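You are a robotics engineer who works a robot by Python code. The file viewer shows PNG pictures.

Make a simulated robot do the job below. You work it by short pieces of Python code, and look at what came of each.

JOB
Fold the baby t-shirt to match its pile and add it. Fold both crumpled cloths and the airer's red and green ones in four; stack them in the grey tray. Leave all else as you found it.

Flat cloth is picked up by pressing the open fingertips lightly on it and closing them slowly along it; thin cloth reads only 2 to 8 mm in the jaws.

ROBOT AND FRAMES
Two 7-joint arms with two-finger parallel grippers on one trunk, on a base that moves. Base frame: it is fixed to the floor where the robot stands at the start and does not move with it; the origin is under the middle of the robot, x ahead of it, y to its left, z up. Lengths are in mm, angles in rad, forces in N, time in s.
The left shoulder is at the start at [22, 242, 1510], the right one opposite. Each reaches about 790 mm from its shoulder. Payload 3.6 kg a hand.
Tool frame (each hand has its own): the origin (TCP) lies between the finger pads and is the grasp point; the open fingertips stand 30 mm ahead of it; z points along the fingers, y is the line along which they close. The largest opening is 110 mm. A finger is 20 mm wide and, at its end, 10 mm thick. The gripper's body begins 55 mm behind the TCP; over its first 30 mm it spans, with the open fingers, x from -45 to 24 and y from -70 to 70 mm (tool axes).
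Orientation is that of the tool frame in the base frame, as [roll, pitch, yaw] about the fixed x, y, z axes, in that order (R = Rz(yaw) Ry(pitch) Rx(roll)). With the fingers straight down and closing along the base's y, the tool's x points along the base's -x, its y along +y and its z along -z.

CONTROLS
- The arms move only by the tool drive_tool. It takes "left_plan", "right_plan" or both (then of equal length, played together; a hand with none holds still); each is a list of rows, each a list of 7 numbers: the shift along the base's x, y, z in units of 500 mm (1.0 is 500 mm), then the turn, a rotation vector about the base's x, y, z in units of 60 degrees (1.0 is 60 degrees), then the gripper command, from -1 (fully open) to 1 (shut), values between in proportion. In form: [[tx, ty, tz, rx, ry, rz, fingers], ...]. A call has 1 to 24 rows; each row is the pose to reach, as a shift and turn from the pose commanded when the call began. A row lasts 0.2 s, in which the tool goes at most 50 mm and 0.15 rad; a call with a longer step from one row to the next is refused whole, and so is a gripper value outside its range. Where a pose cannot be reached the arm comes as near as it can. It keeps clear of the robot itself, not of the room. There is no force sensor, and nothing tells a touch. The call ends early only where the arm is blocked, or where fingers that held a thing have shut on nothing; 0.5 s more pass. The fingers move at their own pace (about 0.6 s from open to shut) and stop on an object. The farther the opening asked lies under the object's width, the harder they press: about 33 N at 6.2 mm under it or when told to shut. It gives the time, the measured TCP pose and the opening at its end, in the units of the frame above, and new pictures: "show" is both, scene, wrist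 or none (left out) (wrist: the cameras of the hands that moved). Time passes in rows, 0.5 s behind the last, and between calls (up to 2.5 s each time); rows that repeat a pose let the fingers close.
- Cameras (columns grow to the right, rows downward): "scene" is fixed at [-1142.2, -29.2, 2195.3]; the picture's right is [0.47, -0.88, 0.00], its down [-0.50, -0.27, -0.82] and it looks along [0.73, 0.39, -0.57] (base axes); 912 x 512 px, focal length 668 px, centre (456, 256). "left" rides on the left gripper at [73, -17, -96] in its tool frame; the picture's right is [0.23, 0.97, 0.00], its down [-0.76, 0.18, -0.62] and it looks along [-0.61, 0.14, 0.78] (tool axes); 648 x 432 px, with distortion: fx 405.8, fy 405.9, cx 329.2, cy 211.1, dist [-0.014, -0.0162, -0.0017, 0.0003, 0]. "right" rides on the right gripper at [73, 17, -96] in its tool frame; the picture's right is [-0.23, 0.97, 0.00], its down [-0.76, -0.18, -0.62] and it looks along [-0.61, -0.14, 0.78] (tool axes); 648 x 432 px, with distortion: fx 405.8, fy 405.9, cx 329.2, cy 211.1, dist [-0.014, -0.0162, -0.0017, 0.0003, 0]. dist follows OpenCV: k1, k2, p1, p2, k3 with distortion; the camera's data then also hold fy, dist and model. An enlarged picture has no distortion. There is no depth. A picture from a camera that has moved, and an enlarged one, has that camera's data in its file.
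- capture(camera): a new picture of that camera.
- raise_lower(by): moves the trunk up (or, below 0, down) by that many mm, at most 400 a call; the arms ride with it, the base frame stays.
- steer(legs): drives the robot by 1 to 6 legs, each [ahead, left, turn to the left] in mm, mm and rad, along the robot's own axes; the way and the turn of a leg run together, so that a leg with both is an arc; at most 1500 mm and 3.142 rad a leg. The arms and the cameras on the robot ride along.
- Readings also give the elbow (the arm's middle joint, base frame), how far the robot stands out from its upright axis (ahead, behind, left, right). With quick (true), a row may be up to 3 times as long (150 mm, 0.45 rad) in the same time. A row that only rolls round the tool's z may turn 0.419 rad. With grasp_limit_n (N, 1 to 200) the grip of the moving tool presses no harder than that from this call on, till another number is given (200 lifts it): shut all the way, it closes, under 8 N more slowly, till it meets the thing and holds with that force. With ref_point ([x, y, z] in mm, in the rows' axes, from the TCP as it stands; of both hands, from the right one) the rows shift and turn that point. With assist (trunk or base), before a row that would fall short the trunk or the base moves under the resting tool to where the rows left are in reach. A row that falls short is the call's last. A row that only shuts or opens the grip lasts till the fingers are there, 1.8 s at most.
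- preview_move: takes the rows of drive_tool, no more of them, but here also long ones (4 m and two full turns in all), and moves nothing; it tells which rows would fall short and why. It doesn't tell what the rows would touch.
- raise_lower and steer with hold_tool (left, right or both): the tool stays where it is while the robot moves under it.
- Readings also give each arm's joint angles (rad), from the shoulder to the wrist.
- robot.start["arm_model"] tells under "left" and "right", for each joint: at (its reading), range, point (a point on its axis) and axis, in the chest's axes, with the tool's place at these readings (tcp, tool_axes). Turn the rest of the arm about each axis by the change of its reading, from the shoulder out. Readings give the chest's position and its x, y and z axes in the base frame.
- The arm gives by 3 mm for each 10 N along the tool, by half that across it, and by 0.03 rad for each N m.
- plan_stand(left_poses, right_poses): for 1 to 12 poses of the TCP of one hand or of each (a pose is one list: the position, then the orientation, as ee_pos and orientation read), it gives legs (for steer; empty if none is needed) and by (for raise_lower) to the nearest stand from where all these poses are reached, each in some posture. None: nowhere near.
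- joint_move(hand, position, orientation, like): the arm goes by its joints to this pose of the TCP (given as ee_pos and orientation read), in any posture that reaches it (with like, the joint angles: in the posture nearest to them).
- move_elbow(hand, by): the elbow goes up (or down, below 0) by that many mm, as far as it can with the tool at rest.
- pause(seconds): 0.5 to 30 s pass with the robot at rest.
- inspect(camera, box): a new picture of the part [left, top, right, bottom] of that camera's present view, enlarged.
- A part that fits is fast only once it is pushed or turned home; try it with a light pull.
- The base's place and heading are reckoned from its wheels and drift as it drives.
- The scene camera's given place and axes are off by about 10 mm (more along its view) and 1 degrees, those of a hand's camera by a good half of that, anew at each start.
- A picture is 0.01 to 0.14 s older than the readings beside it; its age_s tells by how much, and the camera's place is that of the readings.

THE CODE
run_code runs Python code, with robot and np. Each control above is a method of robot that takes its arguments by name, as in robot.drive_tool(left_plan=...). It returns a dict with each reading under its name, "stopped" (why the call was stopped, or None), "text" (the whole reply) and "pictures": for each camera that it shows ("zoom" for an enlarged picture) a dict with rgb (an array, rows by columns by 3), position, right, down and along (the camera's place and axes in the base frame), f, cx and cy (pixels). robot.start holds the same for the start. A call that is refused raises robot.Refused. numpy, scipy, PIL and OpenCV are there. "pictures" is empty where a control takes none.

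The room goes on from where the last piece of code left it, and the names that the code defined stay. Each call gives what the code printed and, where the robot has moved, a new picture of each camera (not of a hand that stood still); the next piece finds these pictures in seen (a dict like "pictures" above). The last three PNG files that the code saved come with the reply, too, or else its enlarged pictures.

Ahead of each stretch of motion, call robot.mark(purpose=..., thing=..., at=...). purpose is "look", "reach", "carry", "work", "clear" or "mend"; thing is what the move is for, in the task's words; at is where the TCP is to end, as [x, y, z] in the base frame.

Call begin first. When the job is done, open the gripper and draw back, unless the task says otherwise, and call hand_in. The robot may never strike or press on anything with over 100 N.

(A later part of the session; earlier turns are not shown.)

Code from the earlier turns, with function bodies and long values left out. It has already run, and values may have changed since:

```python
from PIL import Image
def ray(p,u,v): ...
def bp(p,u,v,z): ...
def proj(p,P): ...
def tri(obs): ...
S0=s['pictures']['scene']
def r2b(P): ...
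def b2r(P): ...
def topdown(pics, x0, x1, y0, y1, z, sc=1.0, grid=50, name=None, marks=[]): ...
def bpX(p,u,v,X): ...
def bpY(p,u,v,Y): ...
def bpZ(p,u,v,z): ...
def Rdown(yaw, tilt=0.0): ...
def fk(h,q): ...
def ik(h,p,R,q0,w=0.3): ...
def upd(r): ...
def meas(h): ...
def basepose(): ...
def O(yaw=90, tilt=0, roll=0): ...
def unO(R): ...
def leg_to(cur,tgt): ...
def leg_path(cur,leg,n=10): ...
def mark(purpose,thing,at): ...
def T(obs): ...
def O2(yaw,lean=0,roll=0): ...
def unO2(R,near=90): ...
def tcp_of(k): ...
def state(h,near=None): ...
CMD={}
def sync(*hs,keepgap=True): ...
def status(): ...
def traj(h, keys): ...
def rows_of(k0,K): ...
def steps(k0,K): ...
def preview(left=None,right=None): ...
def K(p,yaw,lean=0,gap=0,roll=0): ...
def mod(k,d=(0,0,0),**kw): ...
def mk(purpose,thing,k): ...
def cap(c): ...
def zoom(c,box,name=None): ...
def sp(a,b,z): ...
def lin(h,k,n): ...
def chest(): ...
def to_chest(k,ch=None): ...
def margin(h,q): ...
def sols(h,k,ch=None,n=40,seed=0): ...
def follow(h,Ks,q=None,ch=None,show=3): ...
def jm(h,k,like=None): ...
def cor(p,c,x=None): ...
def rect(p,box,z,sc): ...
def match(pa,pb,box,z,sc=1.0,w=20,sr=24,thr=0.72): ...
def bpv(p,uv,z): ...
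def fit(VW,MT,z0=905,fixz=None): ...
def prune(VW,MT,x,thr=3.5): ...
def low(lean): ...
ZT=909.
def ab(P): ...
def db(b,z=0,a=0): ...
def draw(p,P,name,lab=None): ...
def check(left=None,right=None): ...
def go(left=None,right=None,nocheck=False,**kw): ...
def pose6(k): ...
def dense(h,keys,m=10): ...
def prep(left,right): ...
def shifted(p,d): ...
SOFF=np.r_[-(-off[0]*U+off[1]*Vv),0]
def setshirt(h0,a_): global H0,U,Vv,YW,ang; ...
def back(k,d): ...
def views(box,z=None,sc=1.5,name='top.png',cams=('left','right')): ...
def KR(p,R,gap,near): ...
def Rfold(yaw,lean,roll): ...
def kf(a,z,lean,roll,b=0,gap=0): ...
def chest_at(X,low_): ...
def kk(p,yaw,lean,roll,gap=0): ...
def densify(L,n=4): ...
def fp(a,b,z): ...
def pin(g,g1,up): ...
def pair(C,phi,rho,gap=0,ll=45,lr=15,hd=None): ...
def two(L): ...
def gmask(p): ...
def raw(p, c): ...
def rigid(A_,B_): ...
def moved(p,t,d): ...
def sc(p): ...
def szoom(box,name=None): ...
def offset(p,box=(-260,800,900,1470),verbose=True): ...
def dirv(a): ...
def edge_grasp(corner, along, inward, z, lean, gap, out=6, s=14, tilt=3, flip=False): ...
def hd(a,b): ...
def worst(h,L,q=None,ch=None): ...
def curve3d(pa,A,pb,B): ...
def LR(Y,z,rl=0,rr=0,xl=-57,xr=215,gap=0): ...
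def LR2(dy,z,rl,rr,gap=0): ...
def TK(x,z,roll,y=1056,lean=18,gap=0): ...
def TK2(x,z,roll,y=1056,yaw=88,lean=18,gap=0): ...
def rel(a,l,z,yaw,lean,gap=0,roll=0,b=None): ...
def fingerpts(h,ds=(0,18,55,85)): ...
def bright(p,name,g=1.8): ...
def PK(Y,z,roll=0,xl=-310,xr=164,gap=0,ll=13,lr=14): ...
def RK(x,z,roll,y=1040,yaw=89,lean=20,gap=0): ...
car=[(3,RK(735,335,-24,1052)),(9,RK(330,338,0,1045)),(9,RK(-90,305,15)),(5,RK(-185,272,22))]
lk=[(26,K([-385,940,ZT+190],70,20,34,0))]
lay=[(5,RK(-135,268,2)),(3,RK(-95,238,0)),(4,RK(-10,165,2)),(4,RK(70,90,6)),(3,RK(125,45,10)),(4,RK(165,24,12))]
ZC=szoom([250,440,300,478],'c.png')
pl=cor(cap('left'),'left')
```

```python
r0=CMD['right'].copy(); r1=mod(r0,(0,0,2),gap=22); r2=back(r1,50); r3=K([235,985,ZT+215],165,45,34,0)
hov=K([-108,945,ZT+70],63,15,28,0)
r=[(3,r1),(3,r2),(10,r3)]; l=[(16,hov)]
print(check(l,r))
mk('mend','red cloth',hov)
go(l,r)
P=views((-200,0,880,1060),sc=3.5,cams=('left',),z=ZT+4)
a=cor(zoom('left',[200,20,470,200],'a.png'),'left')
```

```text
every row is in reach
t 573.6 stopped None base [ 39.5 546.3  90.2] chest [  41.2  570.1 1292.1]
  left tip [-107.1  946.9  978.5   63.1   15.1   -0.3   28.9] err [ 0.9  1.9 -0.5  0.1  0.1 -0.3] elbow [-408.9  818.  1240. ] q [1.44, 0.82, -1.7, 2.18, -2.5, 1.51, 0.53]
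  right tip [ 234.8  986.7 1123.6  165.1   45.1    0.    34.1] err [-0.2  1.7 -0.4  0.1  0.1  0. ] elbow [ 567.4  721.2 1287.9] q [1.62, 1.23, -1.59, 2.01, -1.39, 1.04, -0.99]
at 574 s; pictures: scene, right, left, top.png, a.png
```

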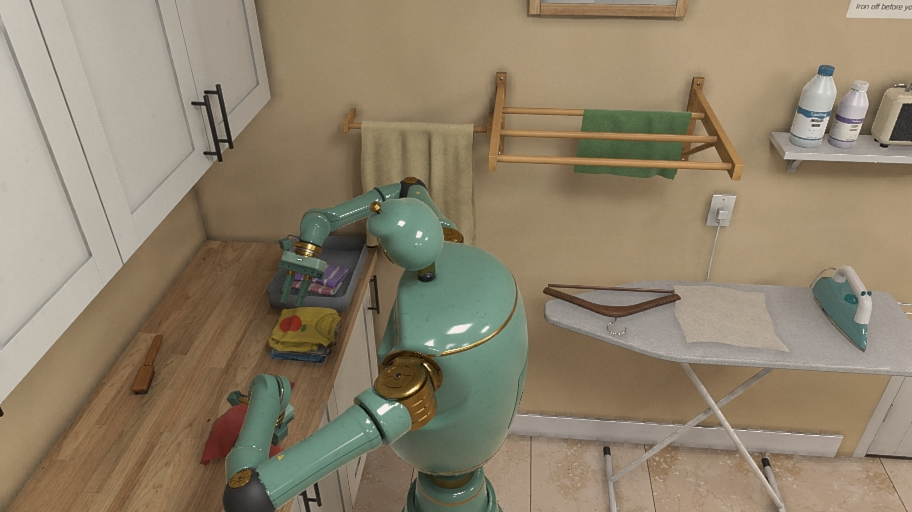

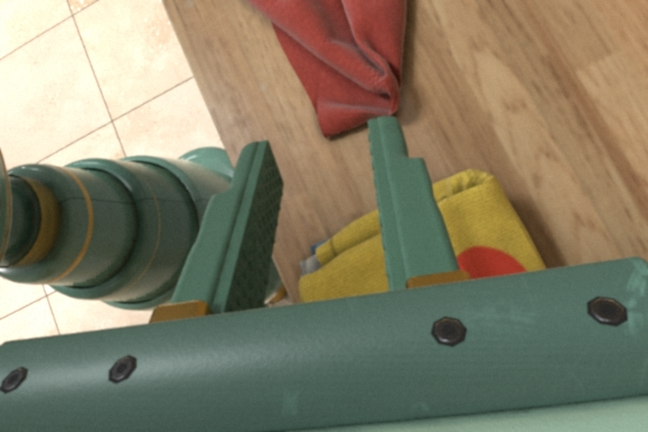

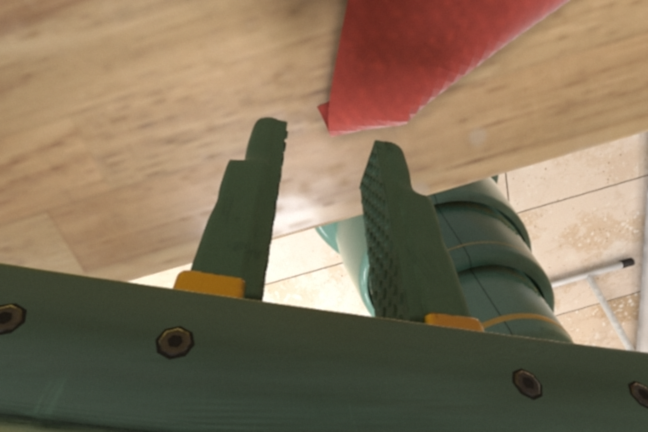

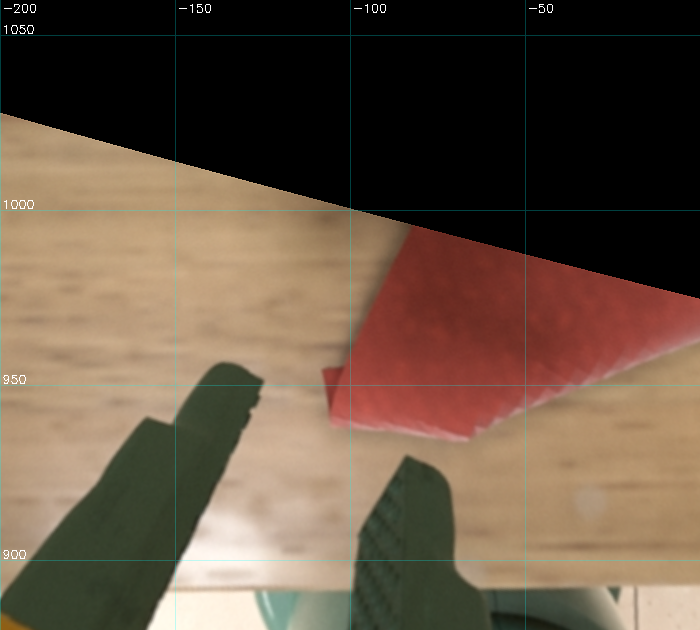

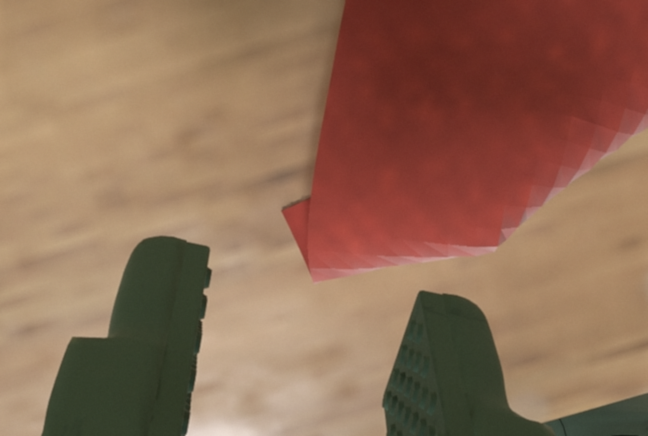

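```python
g,n=edge_grasp(np.array([-105.,940.]),70,-1,ZT-2,12,32,out=11,s=4)
print(g,n,check(left=[(3,mod(g,(0,0,22))),(4,g)]))
mk('reach','red cloth',g)
go(left=[(3,mod(g,(-1,-1,22))),(4,g)])
g2=mod(g,9*n+np.array([0,0,-0.5]),gap=0)
mk('work','red cloth',g2)
go(left=[(6,g2),(1,mod(g2,(0,0,2)))])
a=zoom('left',[200,40,470,220],'a.png')
```

```text
[-95.6 951.2 909.1  70.6  12.   -3.1  32. ] [ 0.9 -0.3 -0. ] every row is in reach
t 575.2 stopped None base [ 39.5 546.3  90.2] chest [  41.1  569.4 1291.8]
  left tip [-95.  953.3 911.5  70.7  12.   -3.3  32. ] err [ 0.6  2.1  2.4  0.1  0.  -0.2] elbow [-387.   826.1 1201.9] q [1.3, 0.73, -1.72, 2.0, -2.53, 1.41, 0.65]
  right tip [ 235.1  986.3 1124.   165.2   45.    -0.2   34.1] err [ 0.1  1.3 -0.   0.2 -0.  -0.2] elbow [ 567.4  721.2 1287.9] q [1.62, 1.23, -1.59, 2.01, -1.39, 1.04, -0.99]
t 581.7 stopped None base [ 39.5 546.3  90.2] chest [  41.2  570.2 1291.8]
  left tip [-86.8 951.1 911.4  70.8  12.2  -3.1   6.2] err [ 0.3  3.   0.8  0.2  0.2 -0.1] elbow [-381.3  829.3 1200.3] q [1.3, 0.71, -1.72, 2.01, -2.55, 1.42, 0.67]
  right tip [ 235.   986.8 1123.8  165.1   45.    -0.1   34.1] err [ 0.   1.8 -0.2  0.1 -0.  -0.1] elbow [ 567.4  721.2 1287.9] q [1.62, 1.23, -1.59, 2.01, -1.39, 1.04, -0.99]
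at 582 s; pictures: scene, left, a.png
```

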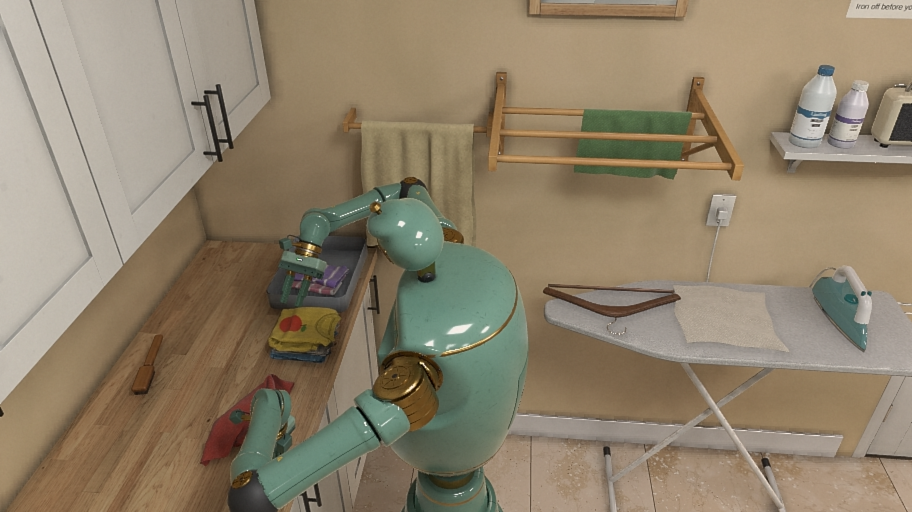

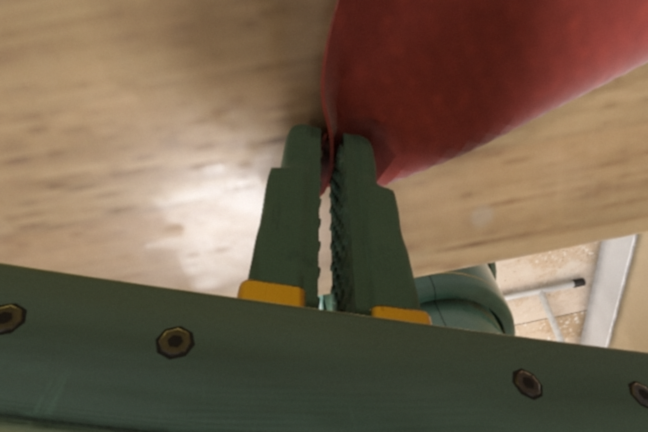

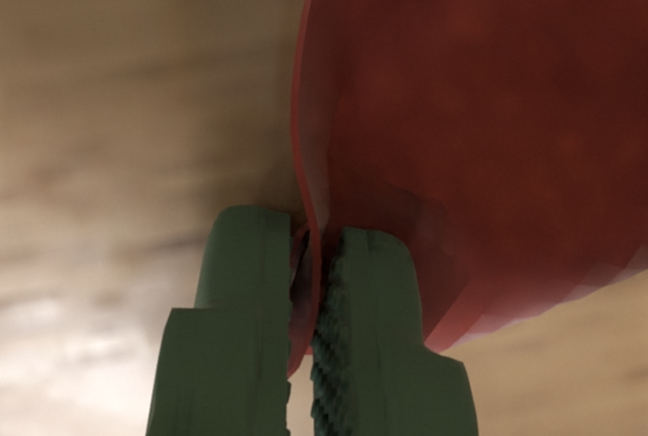

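```python
keys=[(4,K([-85,960,ZT+110],62,12,0,0)),(6,kk([-80,965,ZT+350],30,10,5)),(8,kk([-75,960,1490],0,8,10))]
rk=[(8,CMD['right']+np.array([0,0,2,0,0,0,0])),(10,K([190,965,1290],178,80,34,0))]
print(check(keys,rk),worst('left',[CMD['left']]+[k for n,k in keys]))
mk('work','red cloth',keys[-1][1])
go(keys,rk)
ZC=szoom([170,220,370,470],'c.png'); bright(ZC,'c.png',1.4)
```

```text
every row is in reach (0, np.float64(0.31), np.float64(-282.0))
t 585.9 stopped None base [ 39.5 546.3  90.2] chest [  41.1  570.5 1291.4]
  left tip [ -74.6  962.1 1489.7   -1.3    8.1   10.2    2.3] err [ 0.4  2.1 -0.3  0.1  0.2  0.1] elbow [-281.5  764.8 1537.2] q [2.61, 0.35, -1.71, 1.12, -1.77, 2.43, -1.61]
  right tip [ 190.1  967.  1289.7  177.8   79.9    0.3   34.1] err [ 0.1  2.  -0.3 -0.2 -0.1  0.3] elbow [ 566.9  722.5 1282. ] q [1.52, 1.22, -1.3, 1.93, -0.63, 1.05, -1.5]
at 587 s; pictures: scene, right, left, c.png
```

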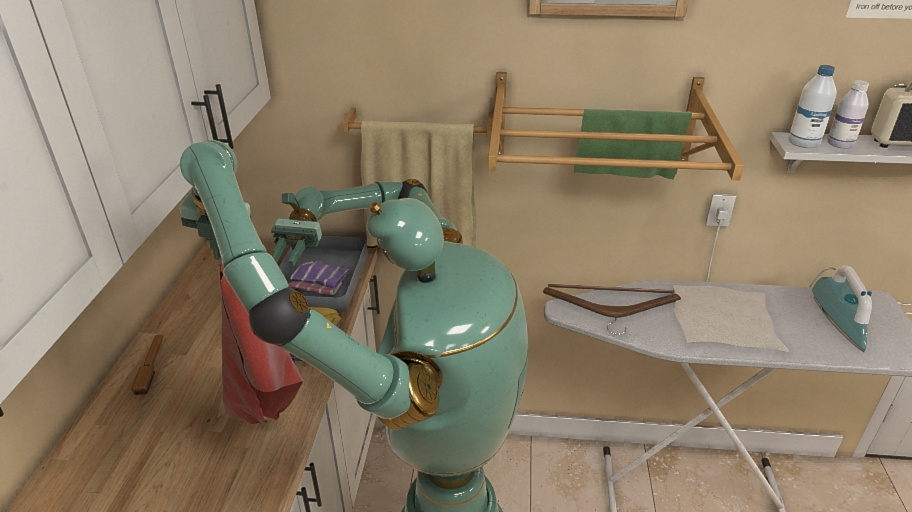

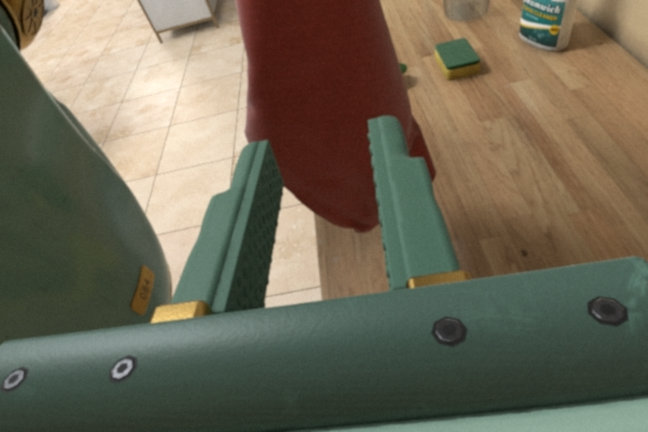

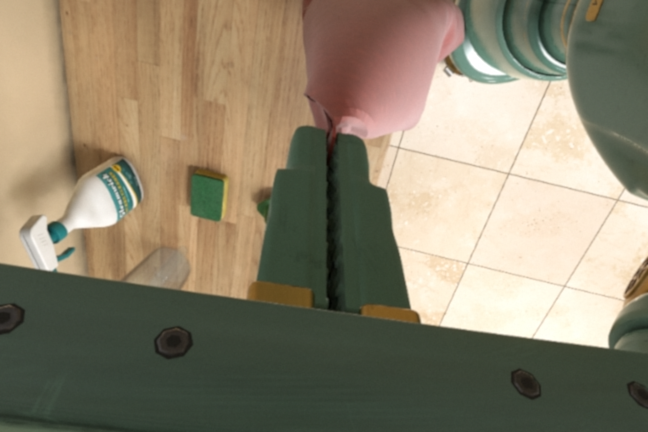

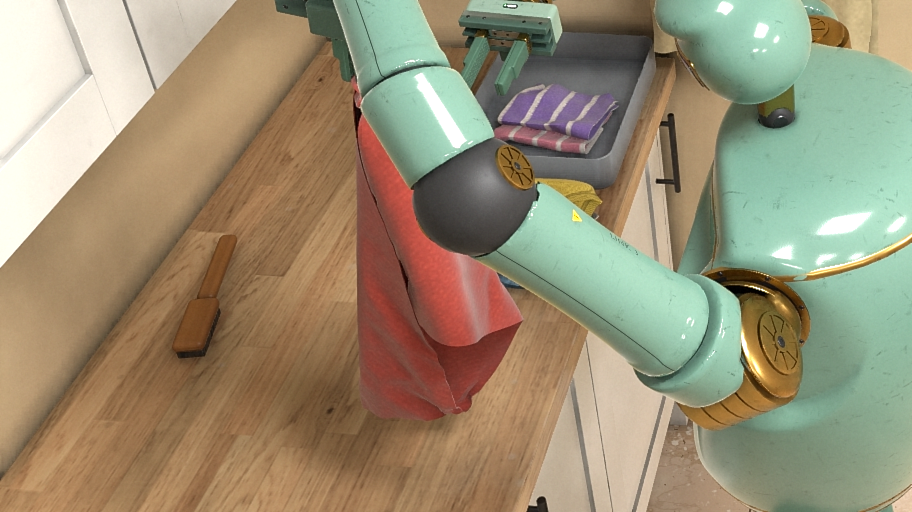

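```python
import inspect as _i
print(status())
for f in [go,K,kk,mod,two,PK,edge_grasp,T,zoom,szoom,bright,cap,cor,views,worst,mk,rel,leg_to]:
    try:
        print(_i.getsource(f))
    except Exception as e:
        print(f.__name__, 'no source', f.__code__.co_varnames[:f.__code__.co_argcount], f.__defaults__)
```

```text
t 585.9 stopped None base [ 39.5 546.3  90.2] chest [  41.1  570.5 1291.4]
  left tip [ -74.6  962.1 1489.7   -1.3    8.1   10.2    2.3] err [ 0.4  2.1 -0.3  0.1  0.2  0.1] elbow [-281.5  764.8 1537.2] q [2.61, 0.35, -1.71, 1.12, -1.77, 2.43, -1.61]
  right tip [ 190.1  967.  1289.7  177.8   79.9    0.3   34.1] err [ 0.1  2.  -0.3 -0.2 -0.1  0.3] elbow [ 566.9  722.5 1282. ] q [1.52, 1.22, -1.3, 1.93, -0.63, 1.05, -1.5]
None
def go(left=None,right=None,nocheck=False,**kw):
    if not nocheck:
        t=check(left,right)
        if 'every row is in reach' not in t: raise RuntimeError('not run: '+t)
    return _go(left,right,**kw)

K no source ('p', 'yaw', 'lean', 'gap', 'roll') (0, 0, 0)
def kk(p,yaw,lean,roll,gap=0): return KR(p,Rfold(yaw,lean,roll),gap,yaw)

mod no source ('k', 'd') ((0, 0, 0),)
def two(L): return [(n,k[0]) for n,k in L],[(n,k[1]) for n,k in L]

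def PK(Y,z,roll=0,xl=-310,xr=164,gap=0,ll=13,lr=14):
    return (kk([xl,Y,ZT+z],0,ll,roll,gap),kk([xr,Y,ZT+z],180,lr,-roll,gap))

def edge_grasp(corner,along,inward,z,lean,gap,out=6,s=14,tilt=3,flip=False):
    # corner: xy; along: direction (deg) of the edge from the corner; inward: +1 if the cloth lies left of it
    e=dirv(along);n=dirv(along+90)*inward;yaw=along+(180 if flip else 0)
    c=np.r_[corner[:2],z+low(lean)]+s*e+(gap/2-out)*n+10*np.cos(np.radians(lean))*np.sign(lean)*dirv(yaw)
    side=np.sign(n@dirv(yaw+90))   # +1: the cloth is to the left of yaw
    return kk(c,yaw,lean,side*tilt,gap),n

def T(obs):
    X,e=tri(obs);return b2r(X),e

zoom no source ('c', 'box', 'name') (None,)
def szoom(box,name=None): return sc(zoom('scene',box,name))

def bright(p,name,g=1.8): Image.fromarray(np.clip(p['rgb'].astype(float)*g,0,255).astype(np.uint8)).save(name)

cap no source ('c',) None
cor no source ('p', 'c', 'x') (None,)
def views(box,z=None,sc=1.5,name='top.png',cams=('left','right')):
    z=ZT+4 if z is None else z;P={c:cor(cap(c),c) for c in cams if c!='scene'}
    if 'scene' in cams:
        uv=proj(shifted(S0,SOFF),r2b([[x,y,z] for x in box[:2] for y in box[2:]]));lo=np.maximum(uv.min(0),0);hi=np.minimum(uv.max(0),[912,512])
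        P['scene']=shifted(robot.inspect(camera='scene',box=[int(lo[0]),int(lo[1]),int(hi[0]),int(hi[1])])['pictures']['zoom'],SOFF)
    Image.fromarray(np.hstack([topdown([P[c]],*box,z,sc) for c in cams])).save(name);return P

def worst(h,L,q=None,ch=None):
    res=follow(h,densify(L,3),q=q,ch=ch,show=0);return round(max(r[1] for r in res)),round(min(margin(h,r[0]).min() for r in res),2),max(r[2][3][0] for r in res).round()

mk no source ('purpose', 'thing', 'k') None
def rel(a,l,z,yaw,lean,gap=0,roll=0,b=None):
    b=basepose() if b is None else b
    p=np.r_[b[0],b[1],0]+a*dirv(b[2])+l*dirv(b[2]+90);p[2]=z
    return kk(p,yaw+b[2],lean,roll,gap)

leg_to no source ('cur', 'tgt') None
at 587 s; pictures: none, as the robot has not moved
```

```python
ps=cap('scene');pr=cap('right');pl=cap('left')
Image.fromarray(ps['rgb']).save('s.png')
Image.fromarray(np.hstack([pl['rgb'],pr['rgb']])).save('lr.png')
print(proj(shifted(S0,SOFF),r2b([[-75,960,1490],[-75,960,1000]])))
```

```text
[[227.4 252.5]
 [268.8 429. ]]
at 589 s; pictures: s.png, lr.png
```

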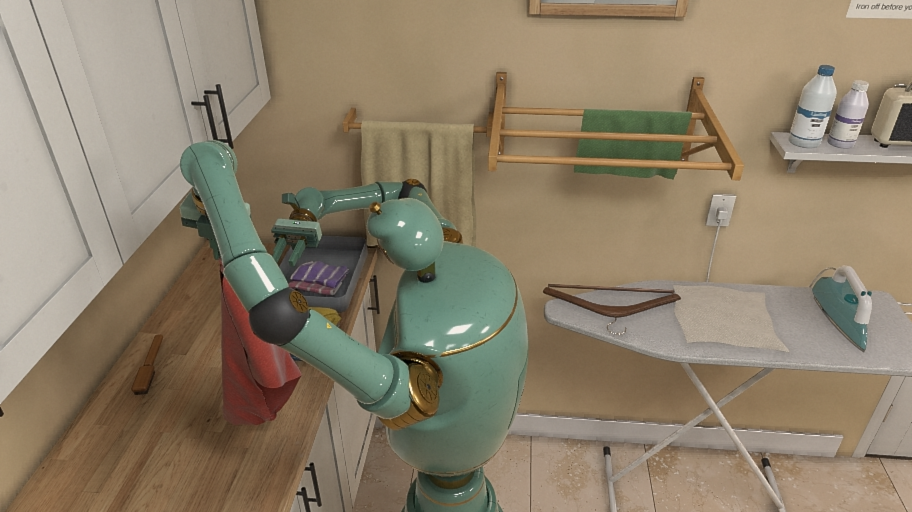

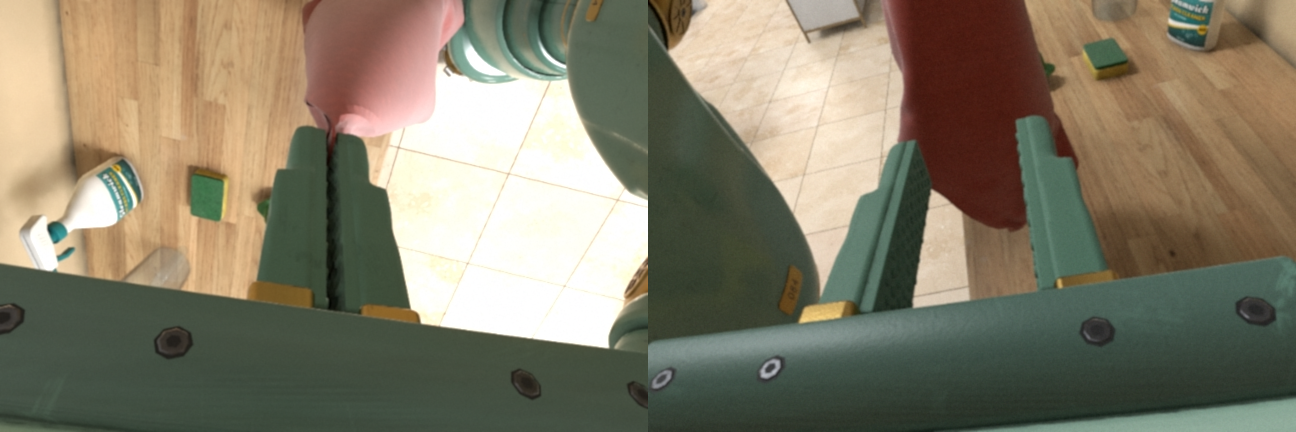

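```python
z1=szoom([180,250,340,440]);bright(z1,'z1.png',1.4)
z2=zoom('right',[180,0,480,260]);bright(z2,'z2.png',1.8)
z3=zoom('left',[260,0,500,170]);bright(z3,'z3.png',0.9)
print(z1['rgb'].shape)
```

```text
(512, 912, 3)
at 589 s; pictures: z1.png, z2.png, z3.png
```

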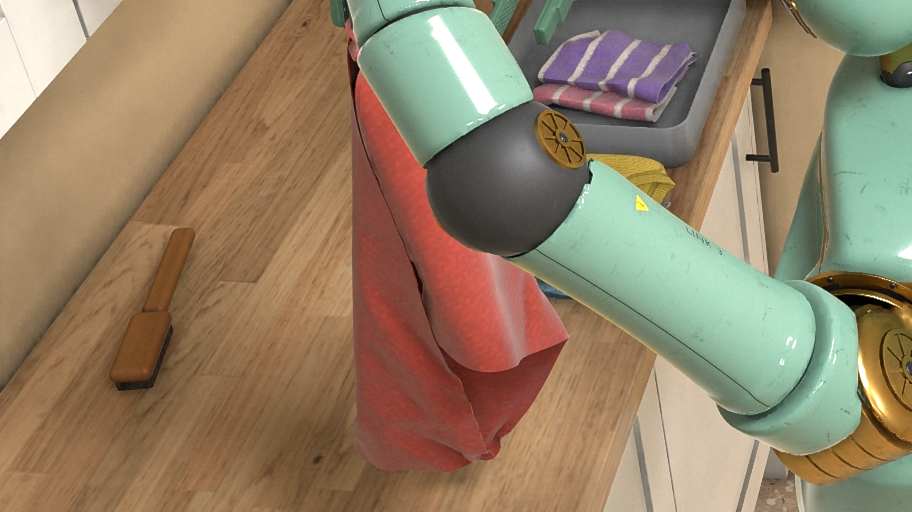

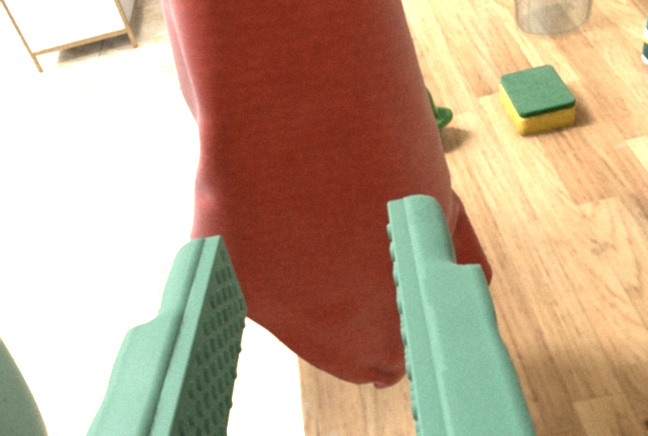

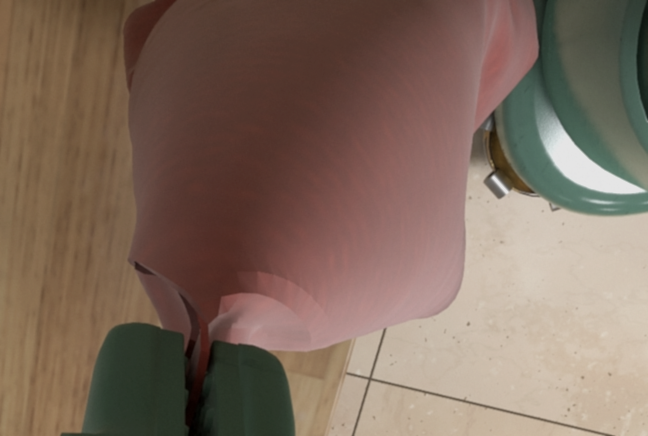

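```python
za=szoom([200,345,350,430]);bright(za,'z1.png',1.3)
zb=szoom([170,270,320,355]);bright(zb,'z2.png',1.3)
for uv in [(355,75),(420,280),(440,350),(500,372),(565,340),(490,455),(390,470),(360,440)]:
    print(uv,[bpX(z1,*uv,x).round() for x in (-140,-75,-20)])
```

```text
(355, 75) [array([-140.,  948., 1485.]), array([ -75.,  986., 1434.]), array([ -20., 1017., 1391.])]
(420, 280) [array([-140.,  937., 1302.]), array([ -75.,  974., 1238.]), array([ -20., 1004., 1184.])]
(440, 350) [array([-140.,  935., 1232.]), array([ -75.,  971., 1163.]), array([ -20., 1002., 1105.])]
(500, 372) [array([-140.,  892., 1214.]), array([ -75.,  925., 1144.]), array([ -20.,  953., 1085.])]
(565, 340) [array([-140.,  836., 1253.]), array([ -75.,  865., 1186.]), array([ -20.,  890., 1129.])]
(490, 455) [array([-140.,  914., 1120.]), array([ -75.,  949., 1044.]), array([-20., 978., 979.])]
(390, 470) [array([-140., 1000., 1093.]), array([ -75., 1041., 1014.]), array([ -20., 1076.,  948.])]
(360, 440) [array([-140., 1019., 1125.]), array([ -75., 1061., 1048.]), array([ -20., 1096.,  984.])]
at 589 s; pictures: z1.png, z2.png
```

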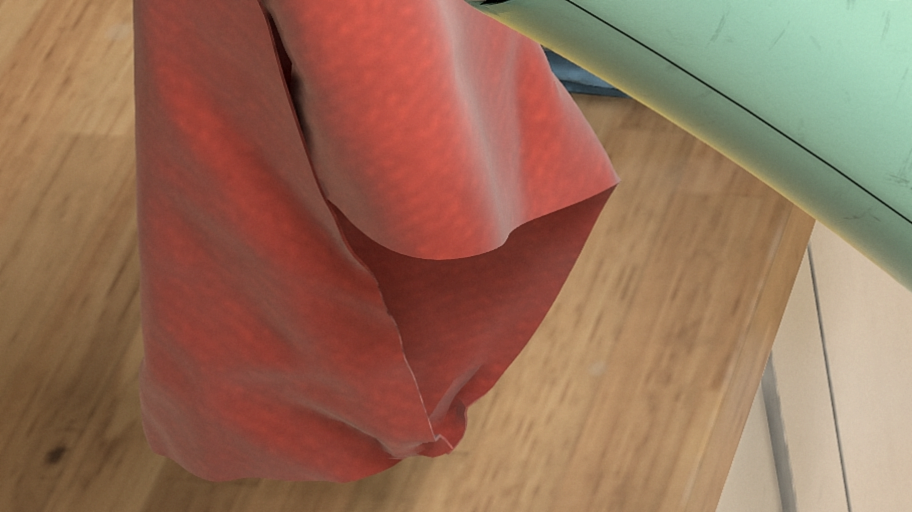

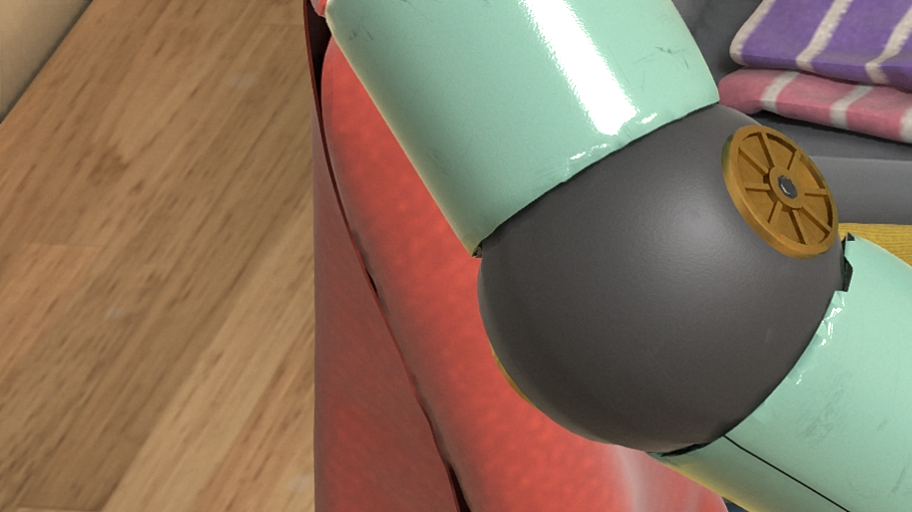

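```python
L0=CMD['left'].copy()
mk('mend','red cloth',L0)
go(left=[(1,mod(L0,(-60,0,125))),(1,mod(L0,(35,0,15))),(1,mod(L0,(-60,0,125))),(1,mod(L0,(35,0,15))),(1,mod(L0,(0,0,20))),(2,mod(L0,(0,0,0)))],quick=True)
z1=szoom([180,270,340,460]);bright(z1,'z1.png',1.3)
```

```text
Traceback (most recent call last):
  File "code225", line 3, in <module>
    go(left=[(1,mod(L0,(-60,0,125))),(1,mod(L0,(35,0,15))),(1,mod(L0,(-60,0,125))),(1,mod(L0,(35,0,15))),(1,mod(L0,(0,0,20))),(2,mod(L0,(0,0,0)))],quick=True)
    ~~^^^^^^^^^^^^^^^^^^^^^^^^^^^^^^^^^^^^^^^^^^^^^^^^^^^^^^^^^^^^^^^^^^^^^^^^^^^^^^^^^^^^^^^^^^^^^^^^^^^^^^^^^^^^^^^^^^^^^^^^^^^^^^^^^^^^^^^^^^^^^^^^^^^^^^^^
  File "code33", line 10, in go
    if 'every row is in reach' not in t: raise RuntimeError('not run: '+t)
                                         ^^^^^^^^^^^^^^^^^^^^^^^^^^^^^^^^^
RuntimeError: not run: left hand would fall short: row 2, 3, 4, 9, 10 (row 2: joint 3, 6 at its end (1 is at the shoulder); short by 7.0 mm and 0.0 rad; another posture of the arm reaches the last pose; with assist the robot looks for a place from which the rows are in reach)
at 589 s; pictures: scene
```

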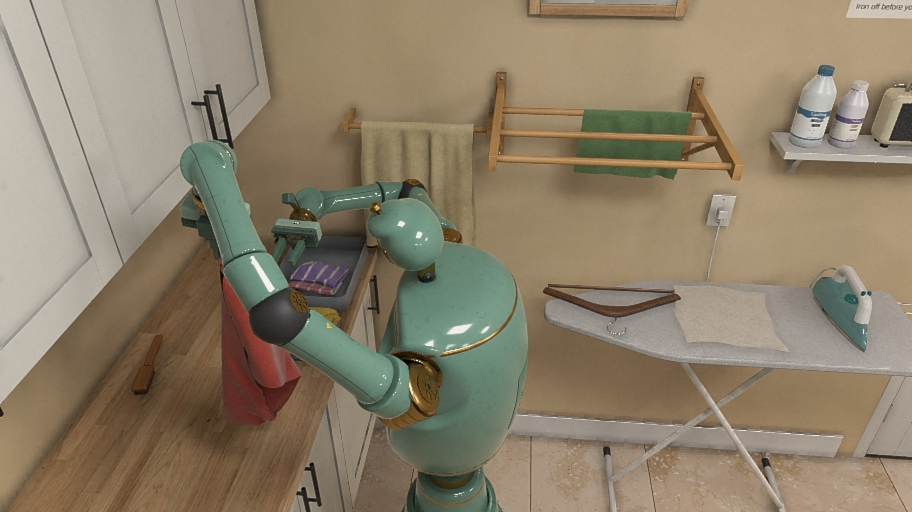

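```python
hi=kk([-120,975,1560],0,8,27);lo=kk([-40,960,1440],0,8,12)
end=kk([-75,965,1500],0,8,14)
plan=[(1,hi),(1,lo),(1,hi),(1,lo),(1,hi),(2,end)]
print(check(plan,None))
mk('mend','red cloth',end)
go(left=plan,quick=True)
z1=szoom([180,270,340,460]);bright(z1,'z1.png',1.3)
```

```text
every row is in reach
t 593.2 stopped None base [ 39.5 546.3  90.2] chest [  41.4  570.6 1291.2]
  left tip [ -74.   967.4 1499.    -1.9    7.8   14.1    2.3] err [ 1.   2.4 -1.   0.   0.  -0.1] elbow [-281.1  758.3 1542.1] q [2.63, 0.35, -1.72, 1.12, -1.76, 2.37, -1.59]
  right tip [ 190.7  967.3 1289.3  177.7   79.9    0.3   34.1] err [ 0.7  2.3 -0.7 -0.3 -0.1  0.3] elbow [ 566.9  722.5 1282. ] q [1.52, 1.22, -1.3, 1.93, -0.63, 1.06, -1.5]
at 594 s; pictures: scene, left, z1.png
```

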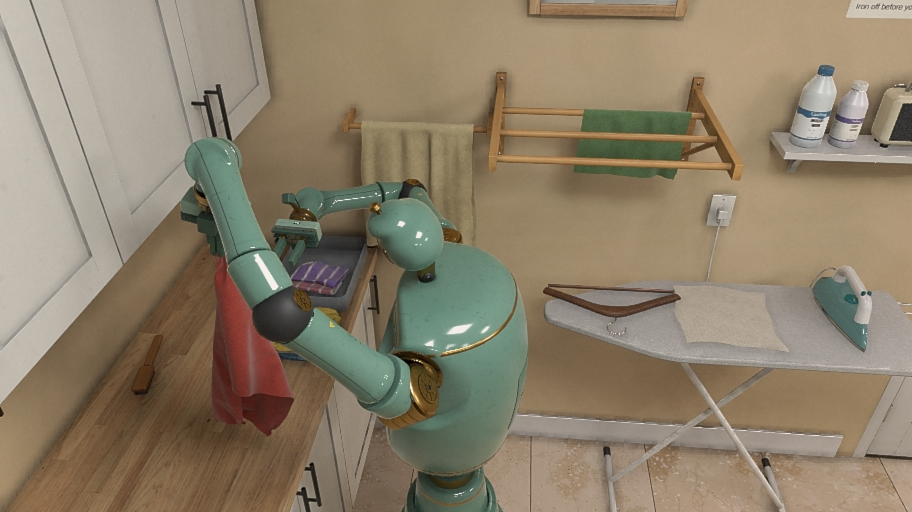

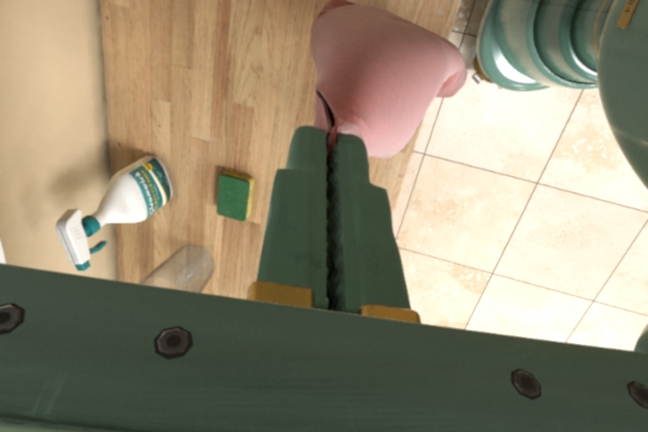

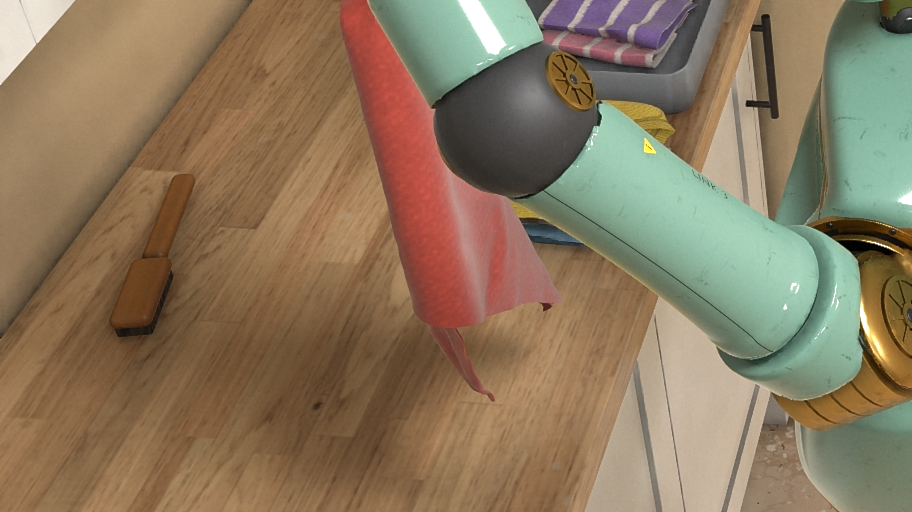

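```python
ims=[];imr=[]
for i in range(4):
    z=szoom([170,280,350,470]);ims.append(z['rgb'][:,230:686]); 
    p=cap('right');imr.append(np.clip(p['rgb'][:280,130:520].astype(float)*1.5,0,255).astype(np.uint8))
Image.fromarray(np.hstack(ims)).save('a.png');Image.fromarray(np.hstack(imr)).save('b.png')
```

```text
at 601 s; pictures: a.png, b.png
```

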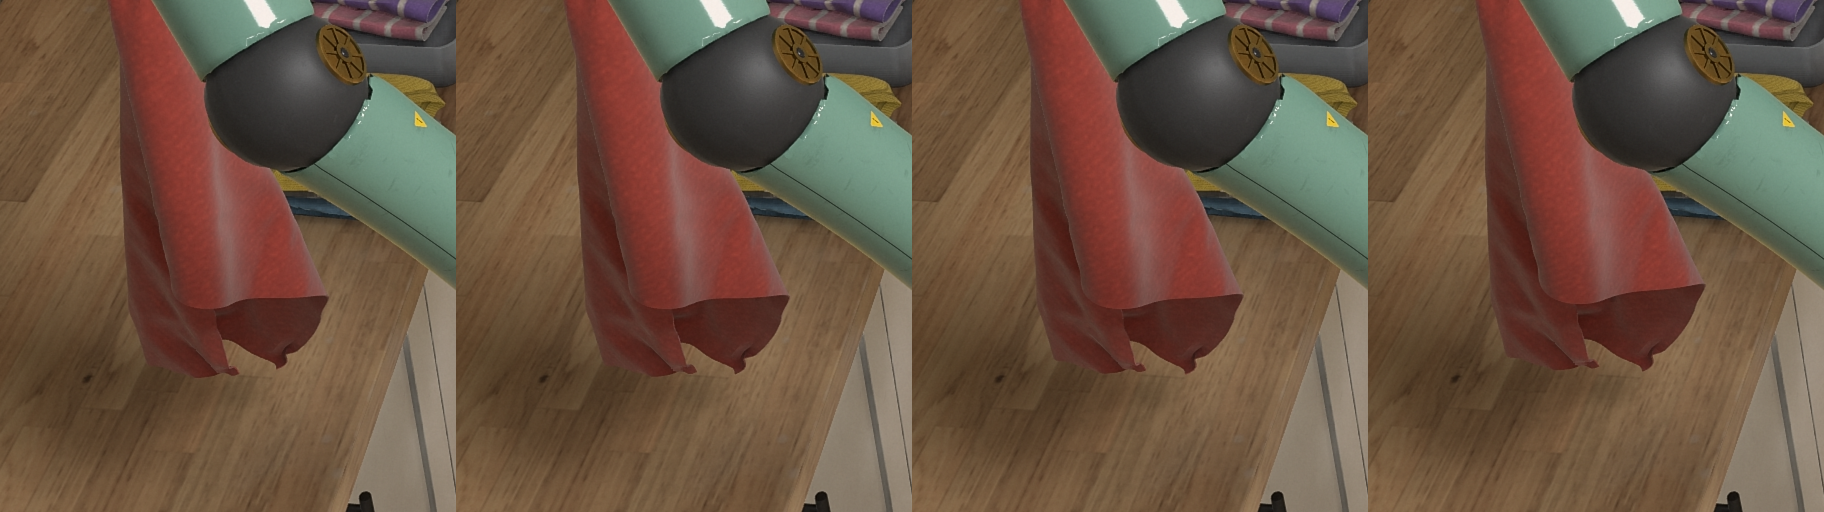

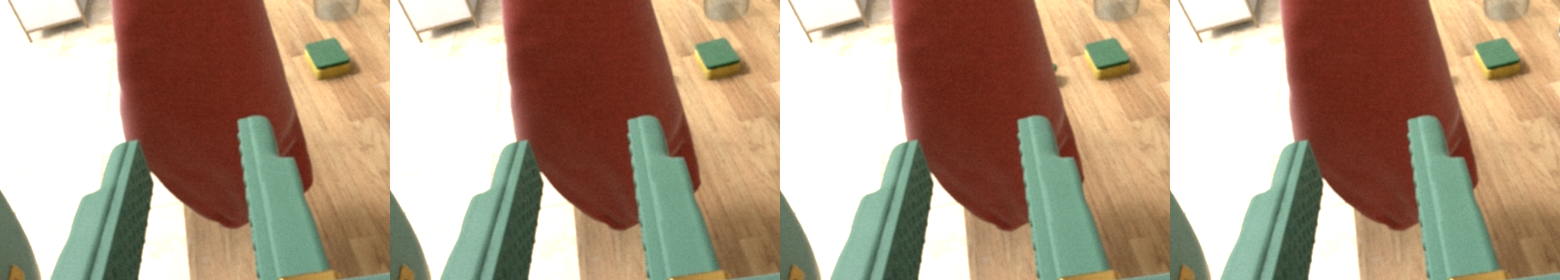

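```python
za=szoom([185,345,335,440]);pr=cor(zoom('right',[230,110,470,270]),'right')
zb=szoom([170,262,320,357])
bright(za,'z1.png',1.4);bright(pr,'z2.png',1.7);bright(zb,'z3.png',1.4)
```

```text
at 601 s; pictures: z1.png, z2.png, z3.png
```

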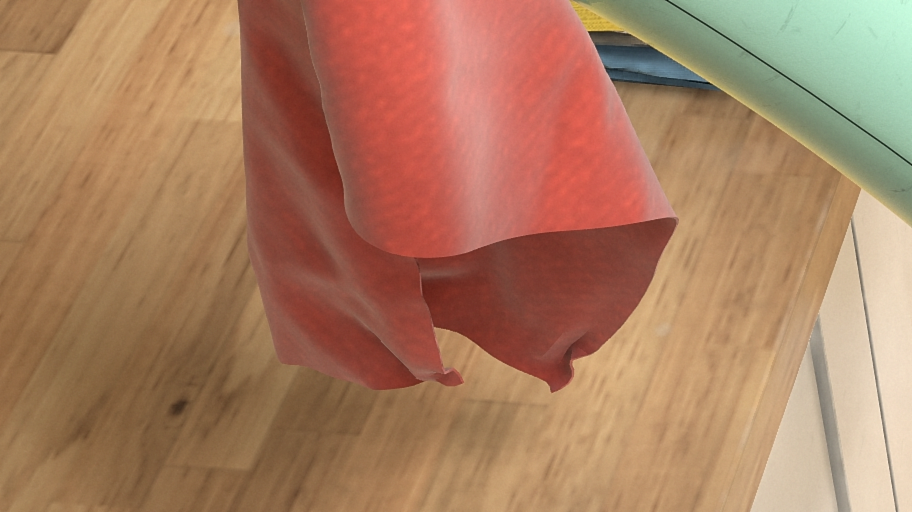

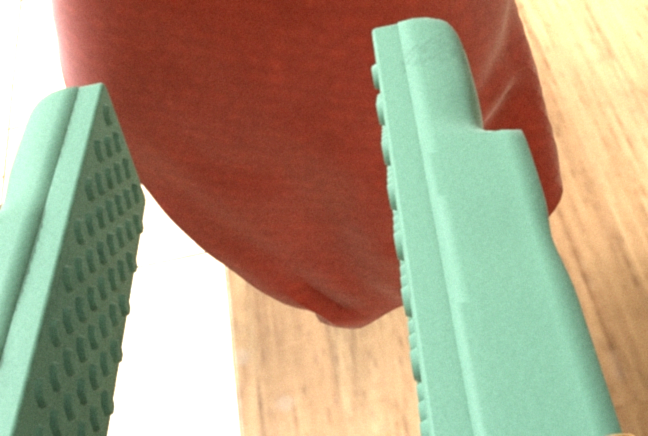

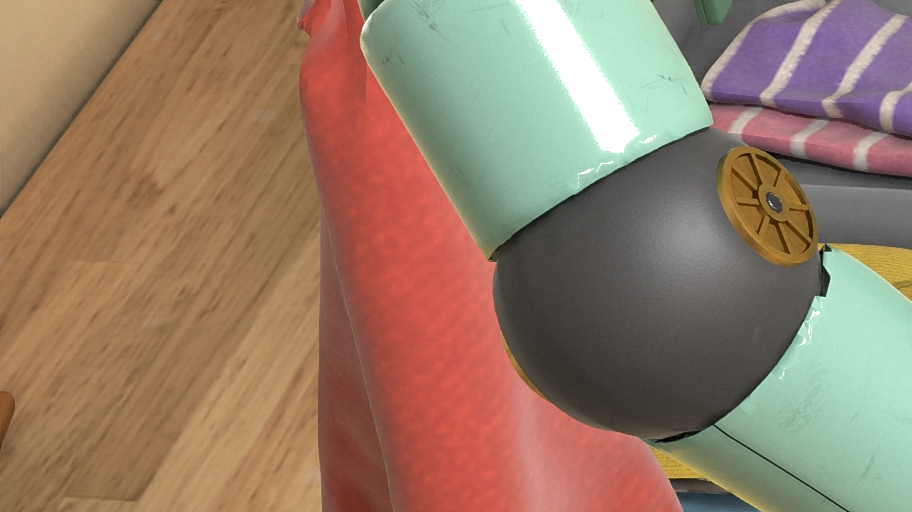

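```python
print(T([(za,555,390),(pr,330,324)]))
print(T([(za,280,362),(pr,558,205)]))
print(T([(za,678,220),(pr,66,70)]))
for uv in [(345,210),(420,258),(520,236),(678,220),(455,380)]:
    print(uv,[bpX(za,*uv,x).round() for x in (-170,-140,-110,-75)])
```

```text
(array([-17.4, 955.6, 984.6]), [8.1, 8.1])
(array([ -40.2, 1066.8, 1011.3]), [7.9, 7.9])
(array([ -49.1,  874.5, 1130.6]), [4.5, 4.5])
(345, 210) [array([-170.,  950., 1249.]), array([-140.,  968., 1217.]), array([-110.,  986., 1184.]), array([ -75., 1007., 1147.])]
(420, 258) [array([-170.,  926., 1227.]), array([-140.,  943., 1194.]), array([-110.,  960., 1161.]), array([ -75.,  980., 1123.])]
(520, 236) [array([-170.,  886., 1243.]), array([-140.,  901., 1210.]), array([-110.,  917., 1178.]), array([ -75.,  935., 1140.])]
(678, 220) [array([-170.,  825., 1258.]), array([-140.,  838., 1226.]), array([-110.,  852., 1194.]), array([ -75.,  868., 1157.])]
(455, 380) [array([-170.,  924., 1162.]), array([-140.,  941., 1127.]), array([-110.,  958., 1092.]), array([ -75.,  977., 1051.])]
at 601 s; pictures: none, as the robot has not moved
```

```python
Cc=np.array([-17,956,985.])
g=K(Cc+[-28,5,14],170,74,64,0)
pre=back(g,85)
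print(pre, worst('right',[CMD['right'],pre,g]))
mk('reach','red cloth',g)
go(right=[(3,mod(CMD['right'],(-25,-8,-110),gap=50)),(4,mod(pre,(18,-3,30))),(2,pre)])
za=szoom([195,365,335,455]);pr=cor(zoom('right',[190,20,470,207]),'right')
bright(za,'z1.png',1.4);bright(pr,'z2.png',1.5)
```

```text
[  35.5  946.8 1022.4  170.    74.     0.    64. ] (0, np.float64(0.45), np.float64(568.0))
t 603.6 stopped None base [ 39.5 546.3  90.2] chest [  41.1  570.1 1292.2]
  left tip [ -74.8  967.3 1499.1   -1.9    7.9   14.2    2.3] err [ 0.2  2.3 -0.9  0.   0.1  0.1] elbow [-282.9  758.8 1541.8] q [2.63, 0.36, -1.72, 1.13, -1.76, 2.37, -1.58]
  right tip [  35.7  948.4 1021.7  169.9   74.     0.1   64. ] err [ 0.2  1.6 -0.7 -0.1 -0.   0.1] elbow [ 492.1  789.1 1168.9] q [1.1, 0.82, -1.61, 1.95, -0.73, 0.22, -1.52]
at 604 s; pictures: scene, right, z1.png, z2.png
```

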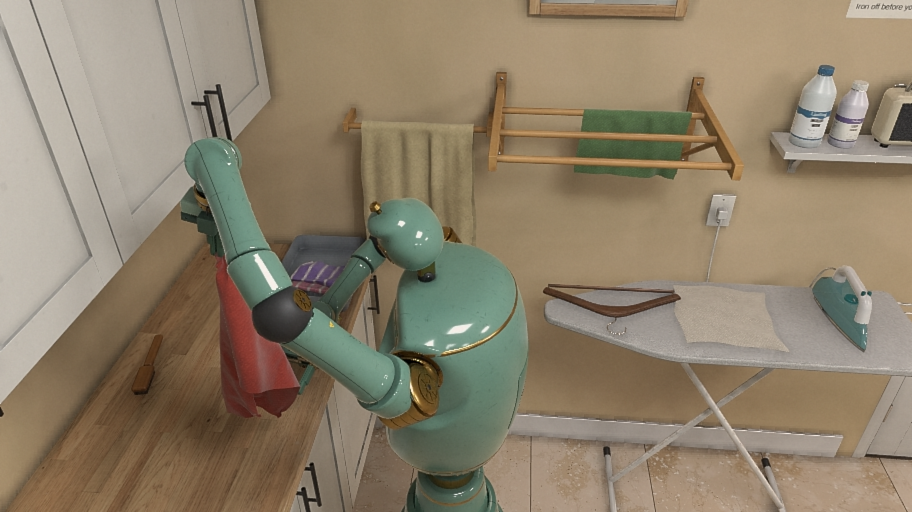

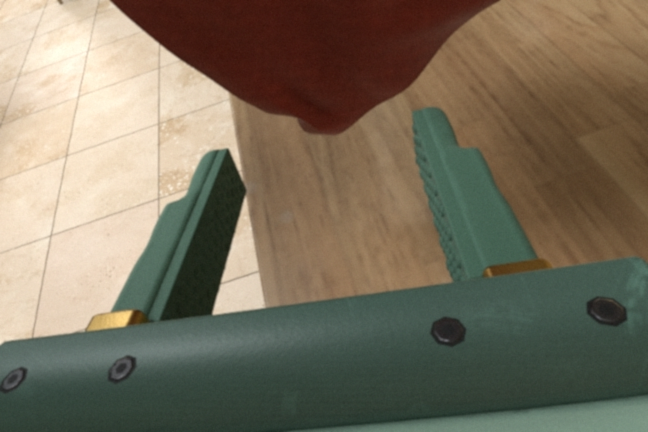

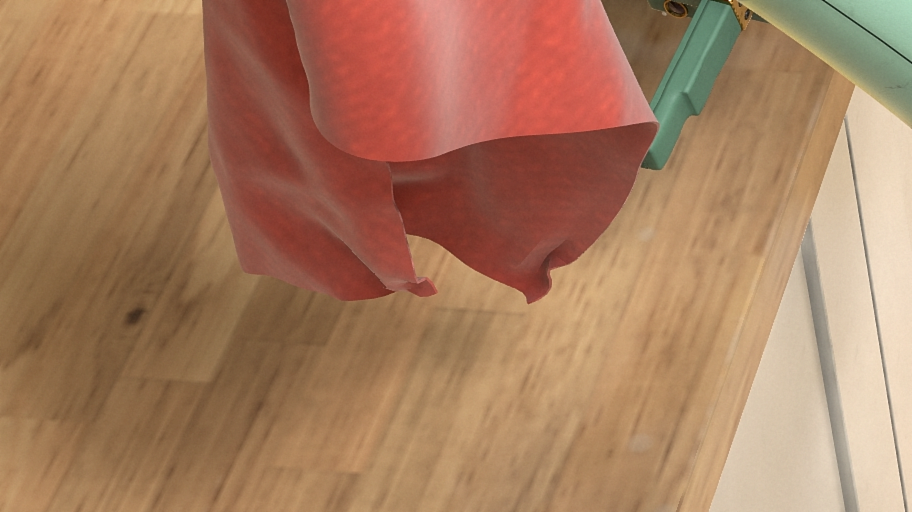

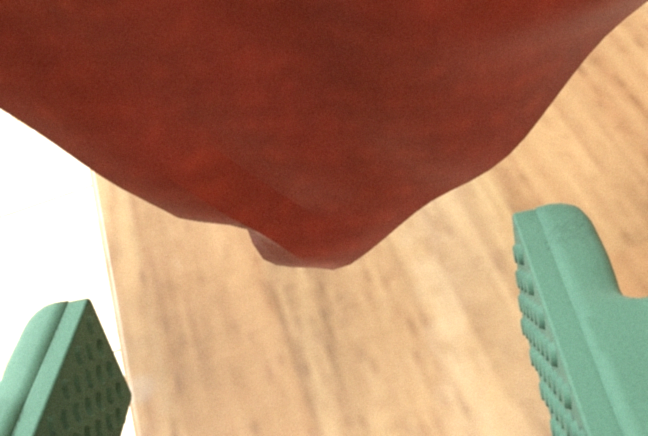

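```python
print(T([(za,530,302),(pr,335,267)]))
print(T([(za,549,293),(pr,268,262)]))
print(T([(za,551,268),(pr,248,229)]))
print(T([(za,578,257),(pr,180,217)]))
```

```text
(array([-16.1, 962.2, 978.8]), [4.1, 4.1])
(array([-16.8, 950.3, 986.6]), [6.2, 6.2])
(array([-14.3, 948.6, 999.1]), [6.0, 6.0])
(array([ -14. ,  936.4, 1007.2]), [5.6, 5.6])
at 604 s; pictures: none, as the robot has not moved
```

```python
g=K([-40,961,992],170,74,72,0)
SL=kk([-235,862,ZT+340],0,22,5,0);SR=kk([228,862,ZT+340],180,45,-5,0)
midR=kk([60,930,1075],174,64,0,0);midL=kk([-125,935,1450],0,12,12,0)
print(worst('right',[g,midR,SR]),worst('left',[CMD['left'],midL,SL]))
mk('reach','red cloth',g)
go(right=[(1,mod(back(g,55),gap=72)),(2,back(g,8)),(1,g),(4,mod(g,(2,0,5),gap=0))])
gap=state('right')[6];print('gap',gap)
if gap>1:
    mk('work','red cloth',SR)
    go(left=[(4,midL),(7,SL)],right=[(4,midR),(7,SR)])
za=szoom([200,250,440,450]);bright(za,'z1.png',1.3)
```

```text
(0, np.float64(0.18), np.float64(585.0)) (0, np.float64(0.31), np.float64(-283.0))
t 607.0 stopped None base [ 39.5 546.3  90.2] chest [  41.   570.1 1292.2]
  left tip [ -74.9  967.4 1499.1   -1.9    7.9   14.2    2.3] err [ 0.1  2.4 -0.9  0.   0.1  0.1] elbow [-282.9  758.8 1541.8] q [2.63, 0.36, -1.72, 1.13, -1.76, 2.37, -1.58]
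  right tip [-38.1 962.7 996.5 169.3  73.9   0.8   2.6] err [-0.1  1.7 -0.5 -0.7 -0.1  0.8] elbow [ 427.1  827.9 1147.9] q [1.11, 0.57, -1.67, 1.77, -0.73, 0.11, -1.45]
gap 2.6
t 610.6 stopped None base [ 39.5 546.3  90.2] chest [  41.3  570.9 1291.7]
  left tip [-234.3  864.7 1248.2   -1.8   21.9    5.3    2.3] err [ 0.7  2.7 -0.8  0.2 -0.  -0.1] elbow [-503.8  659.6 1332.9] q [2.18, 1.4, -1.54, 2.2, -1.61, 1.95, -1.3]
  right tip [ 228.2  864.  1248.6  184.9   44.7   -7.     2.6] err [ 0.2  2.  -0.4 -0.1 -0.1  0.1] elbow [ 585.9  652.5 1341.1] q [2.48, 1.4, -2.03, 2.29, -1.13, 1.3, -1.14]
at 612 s; pictures: scene, right, left, z1.png
```

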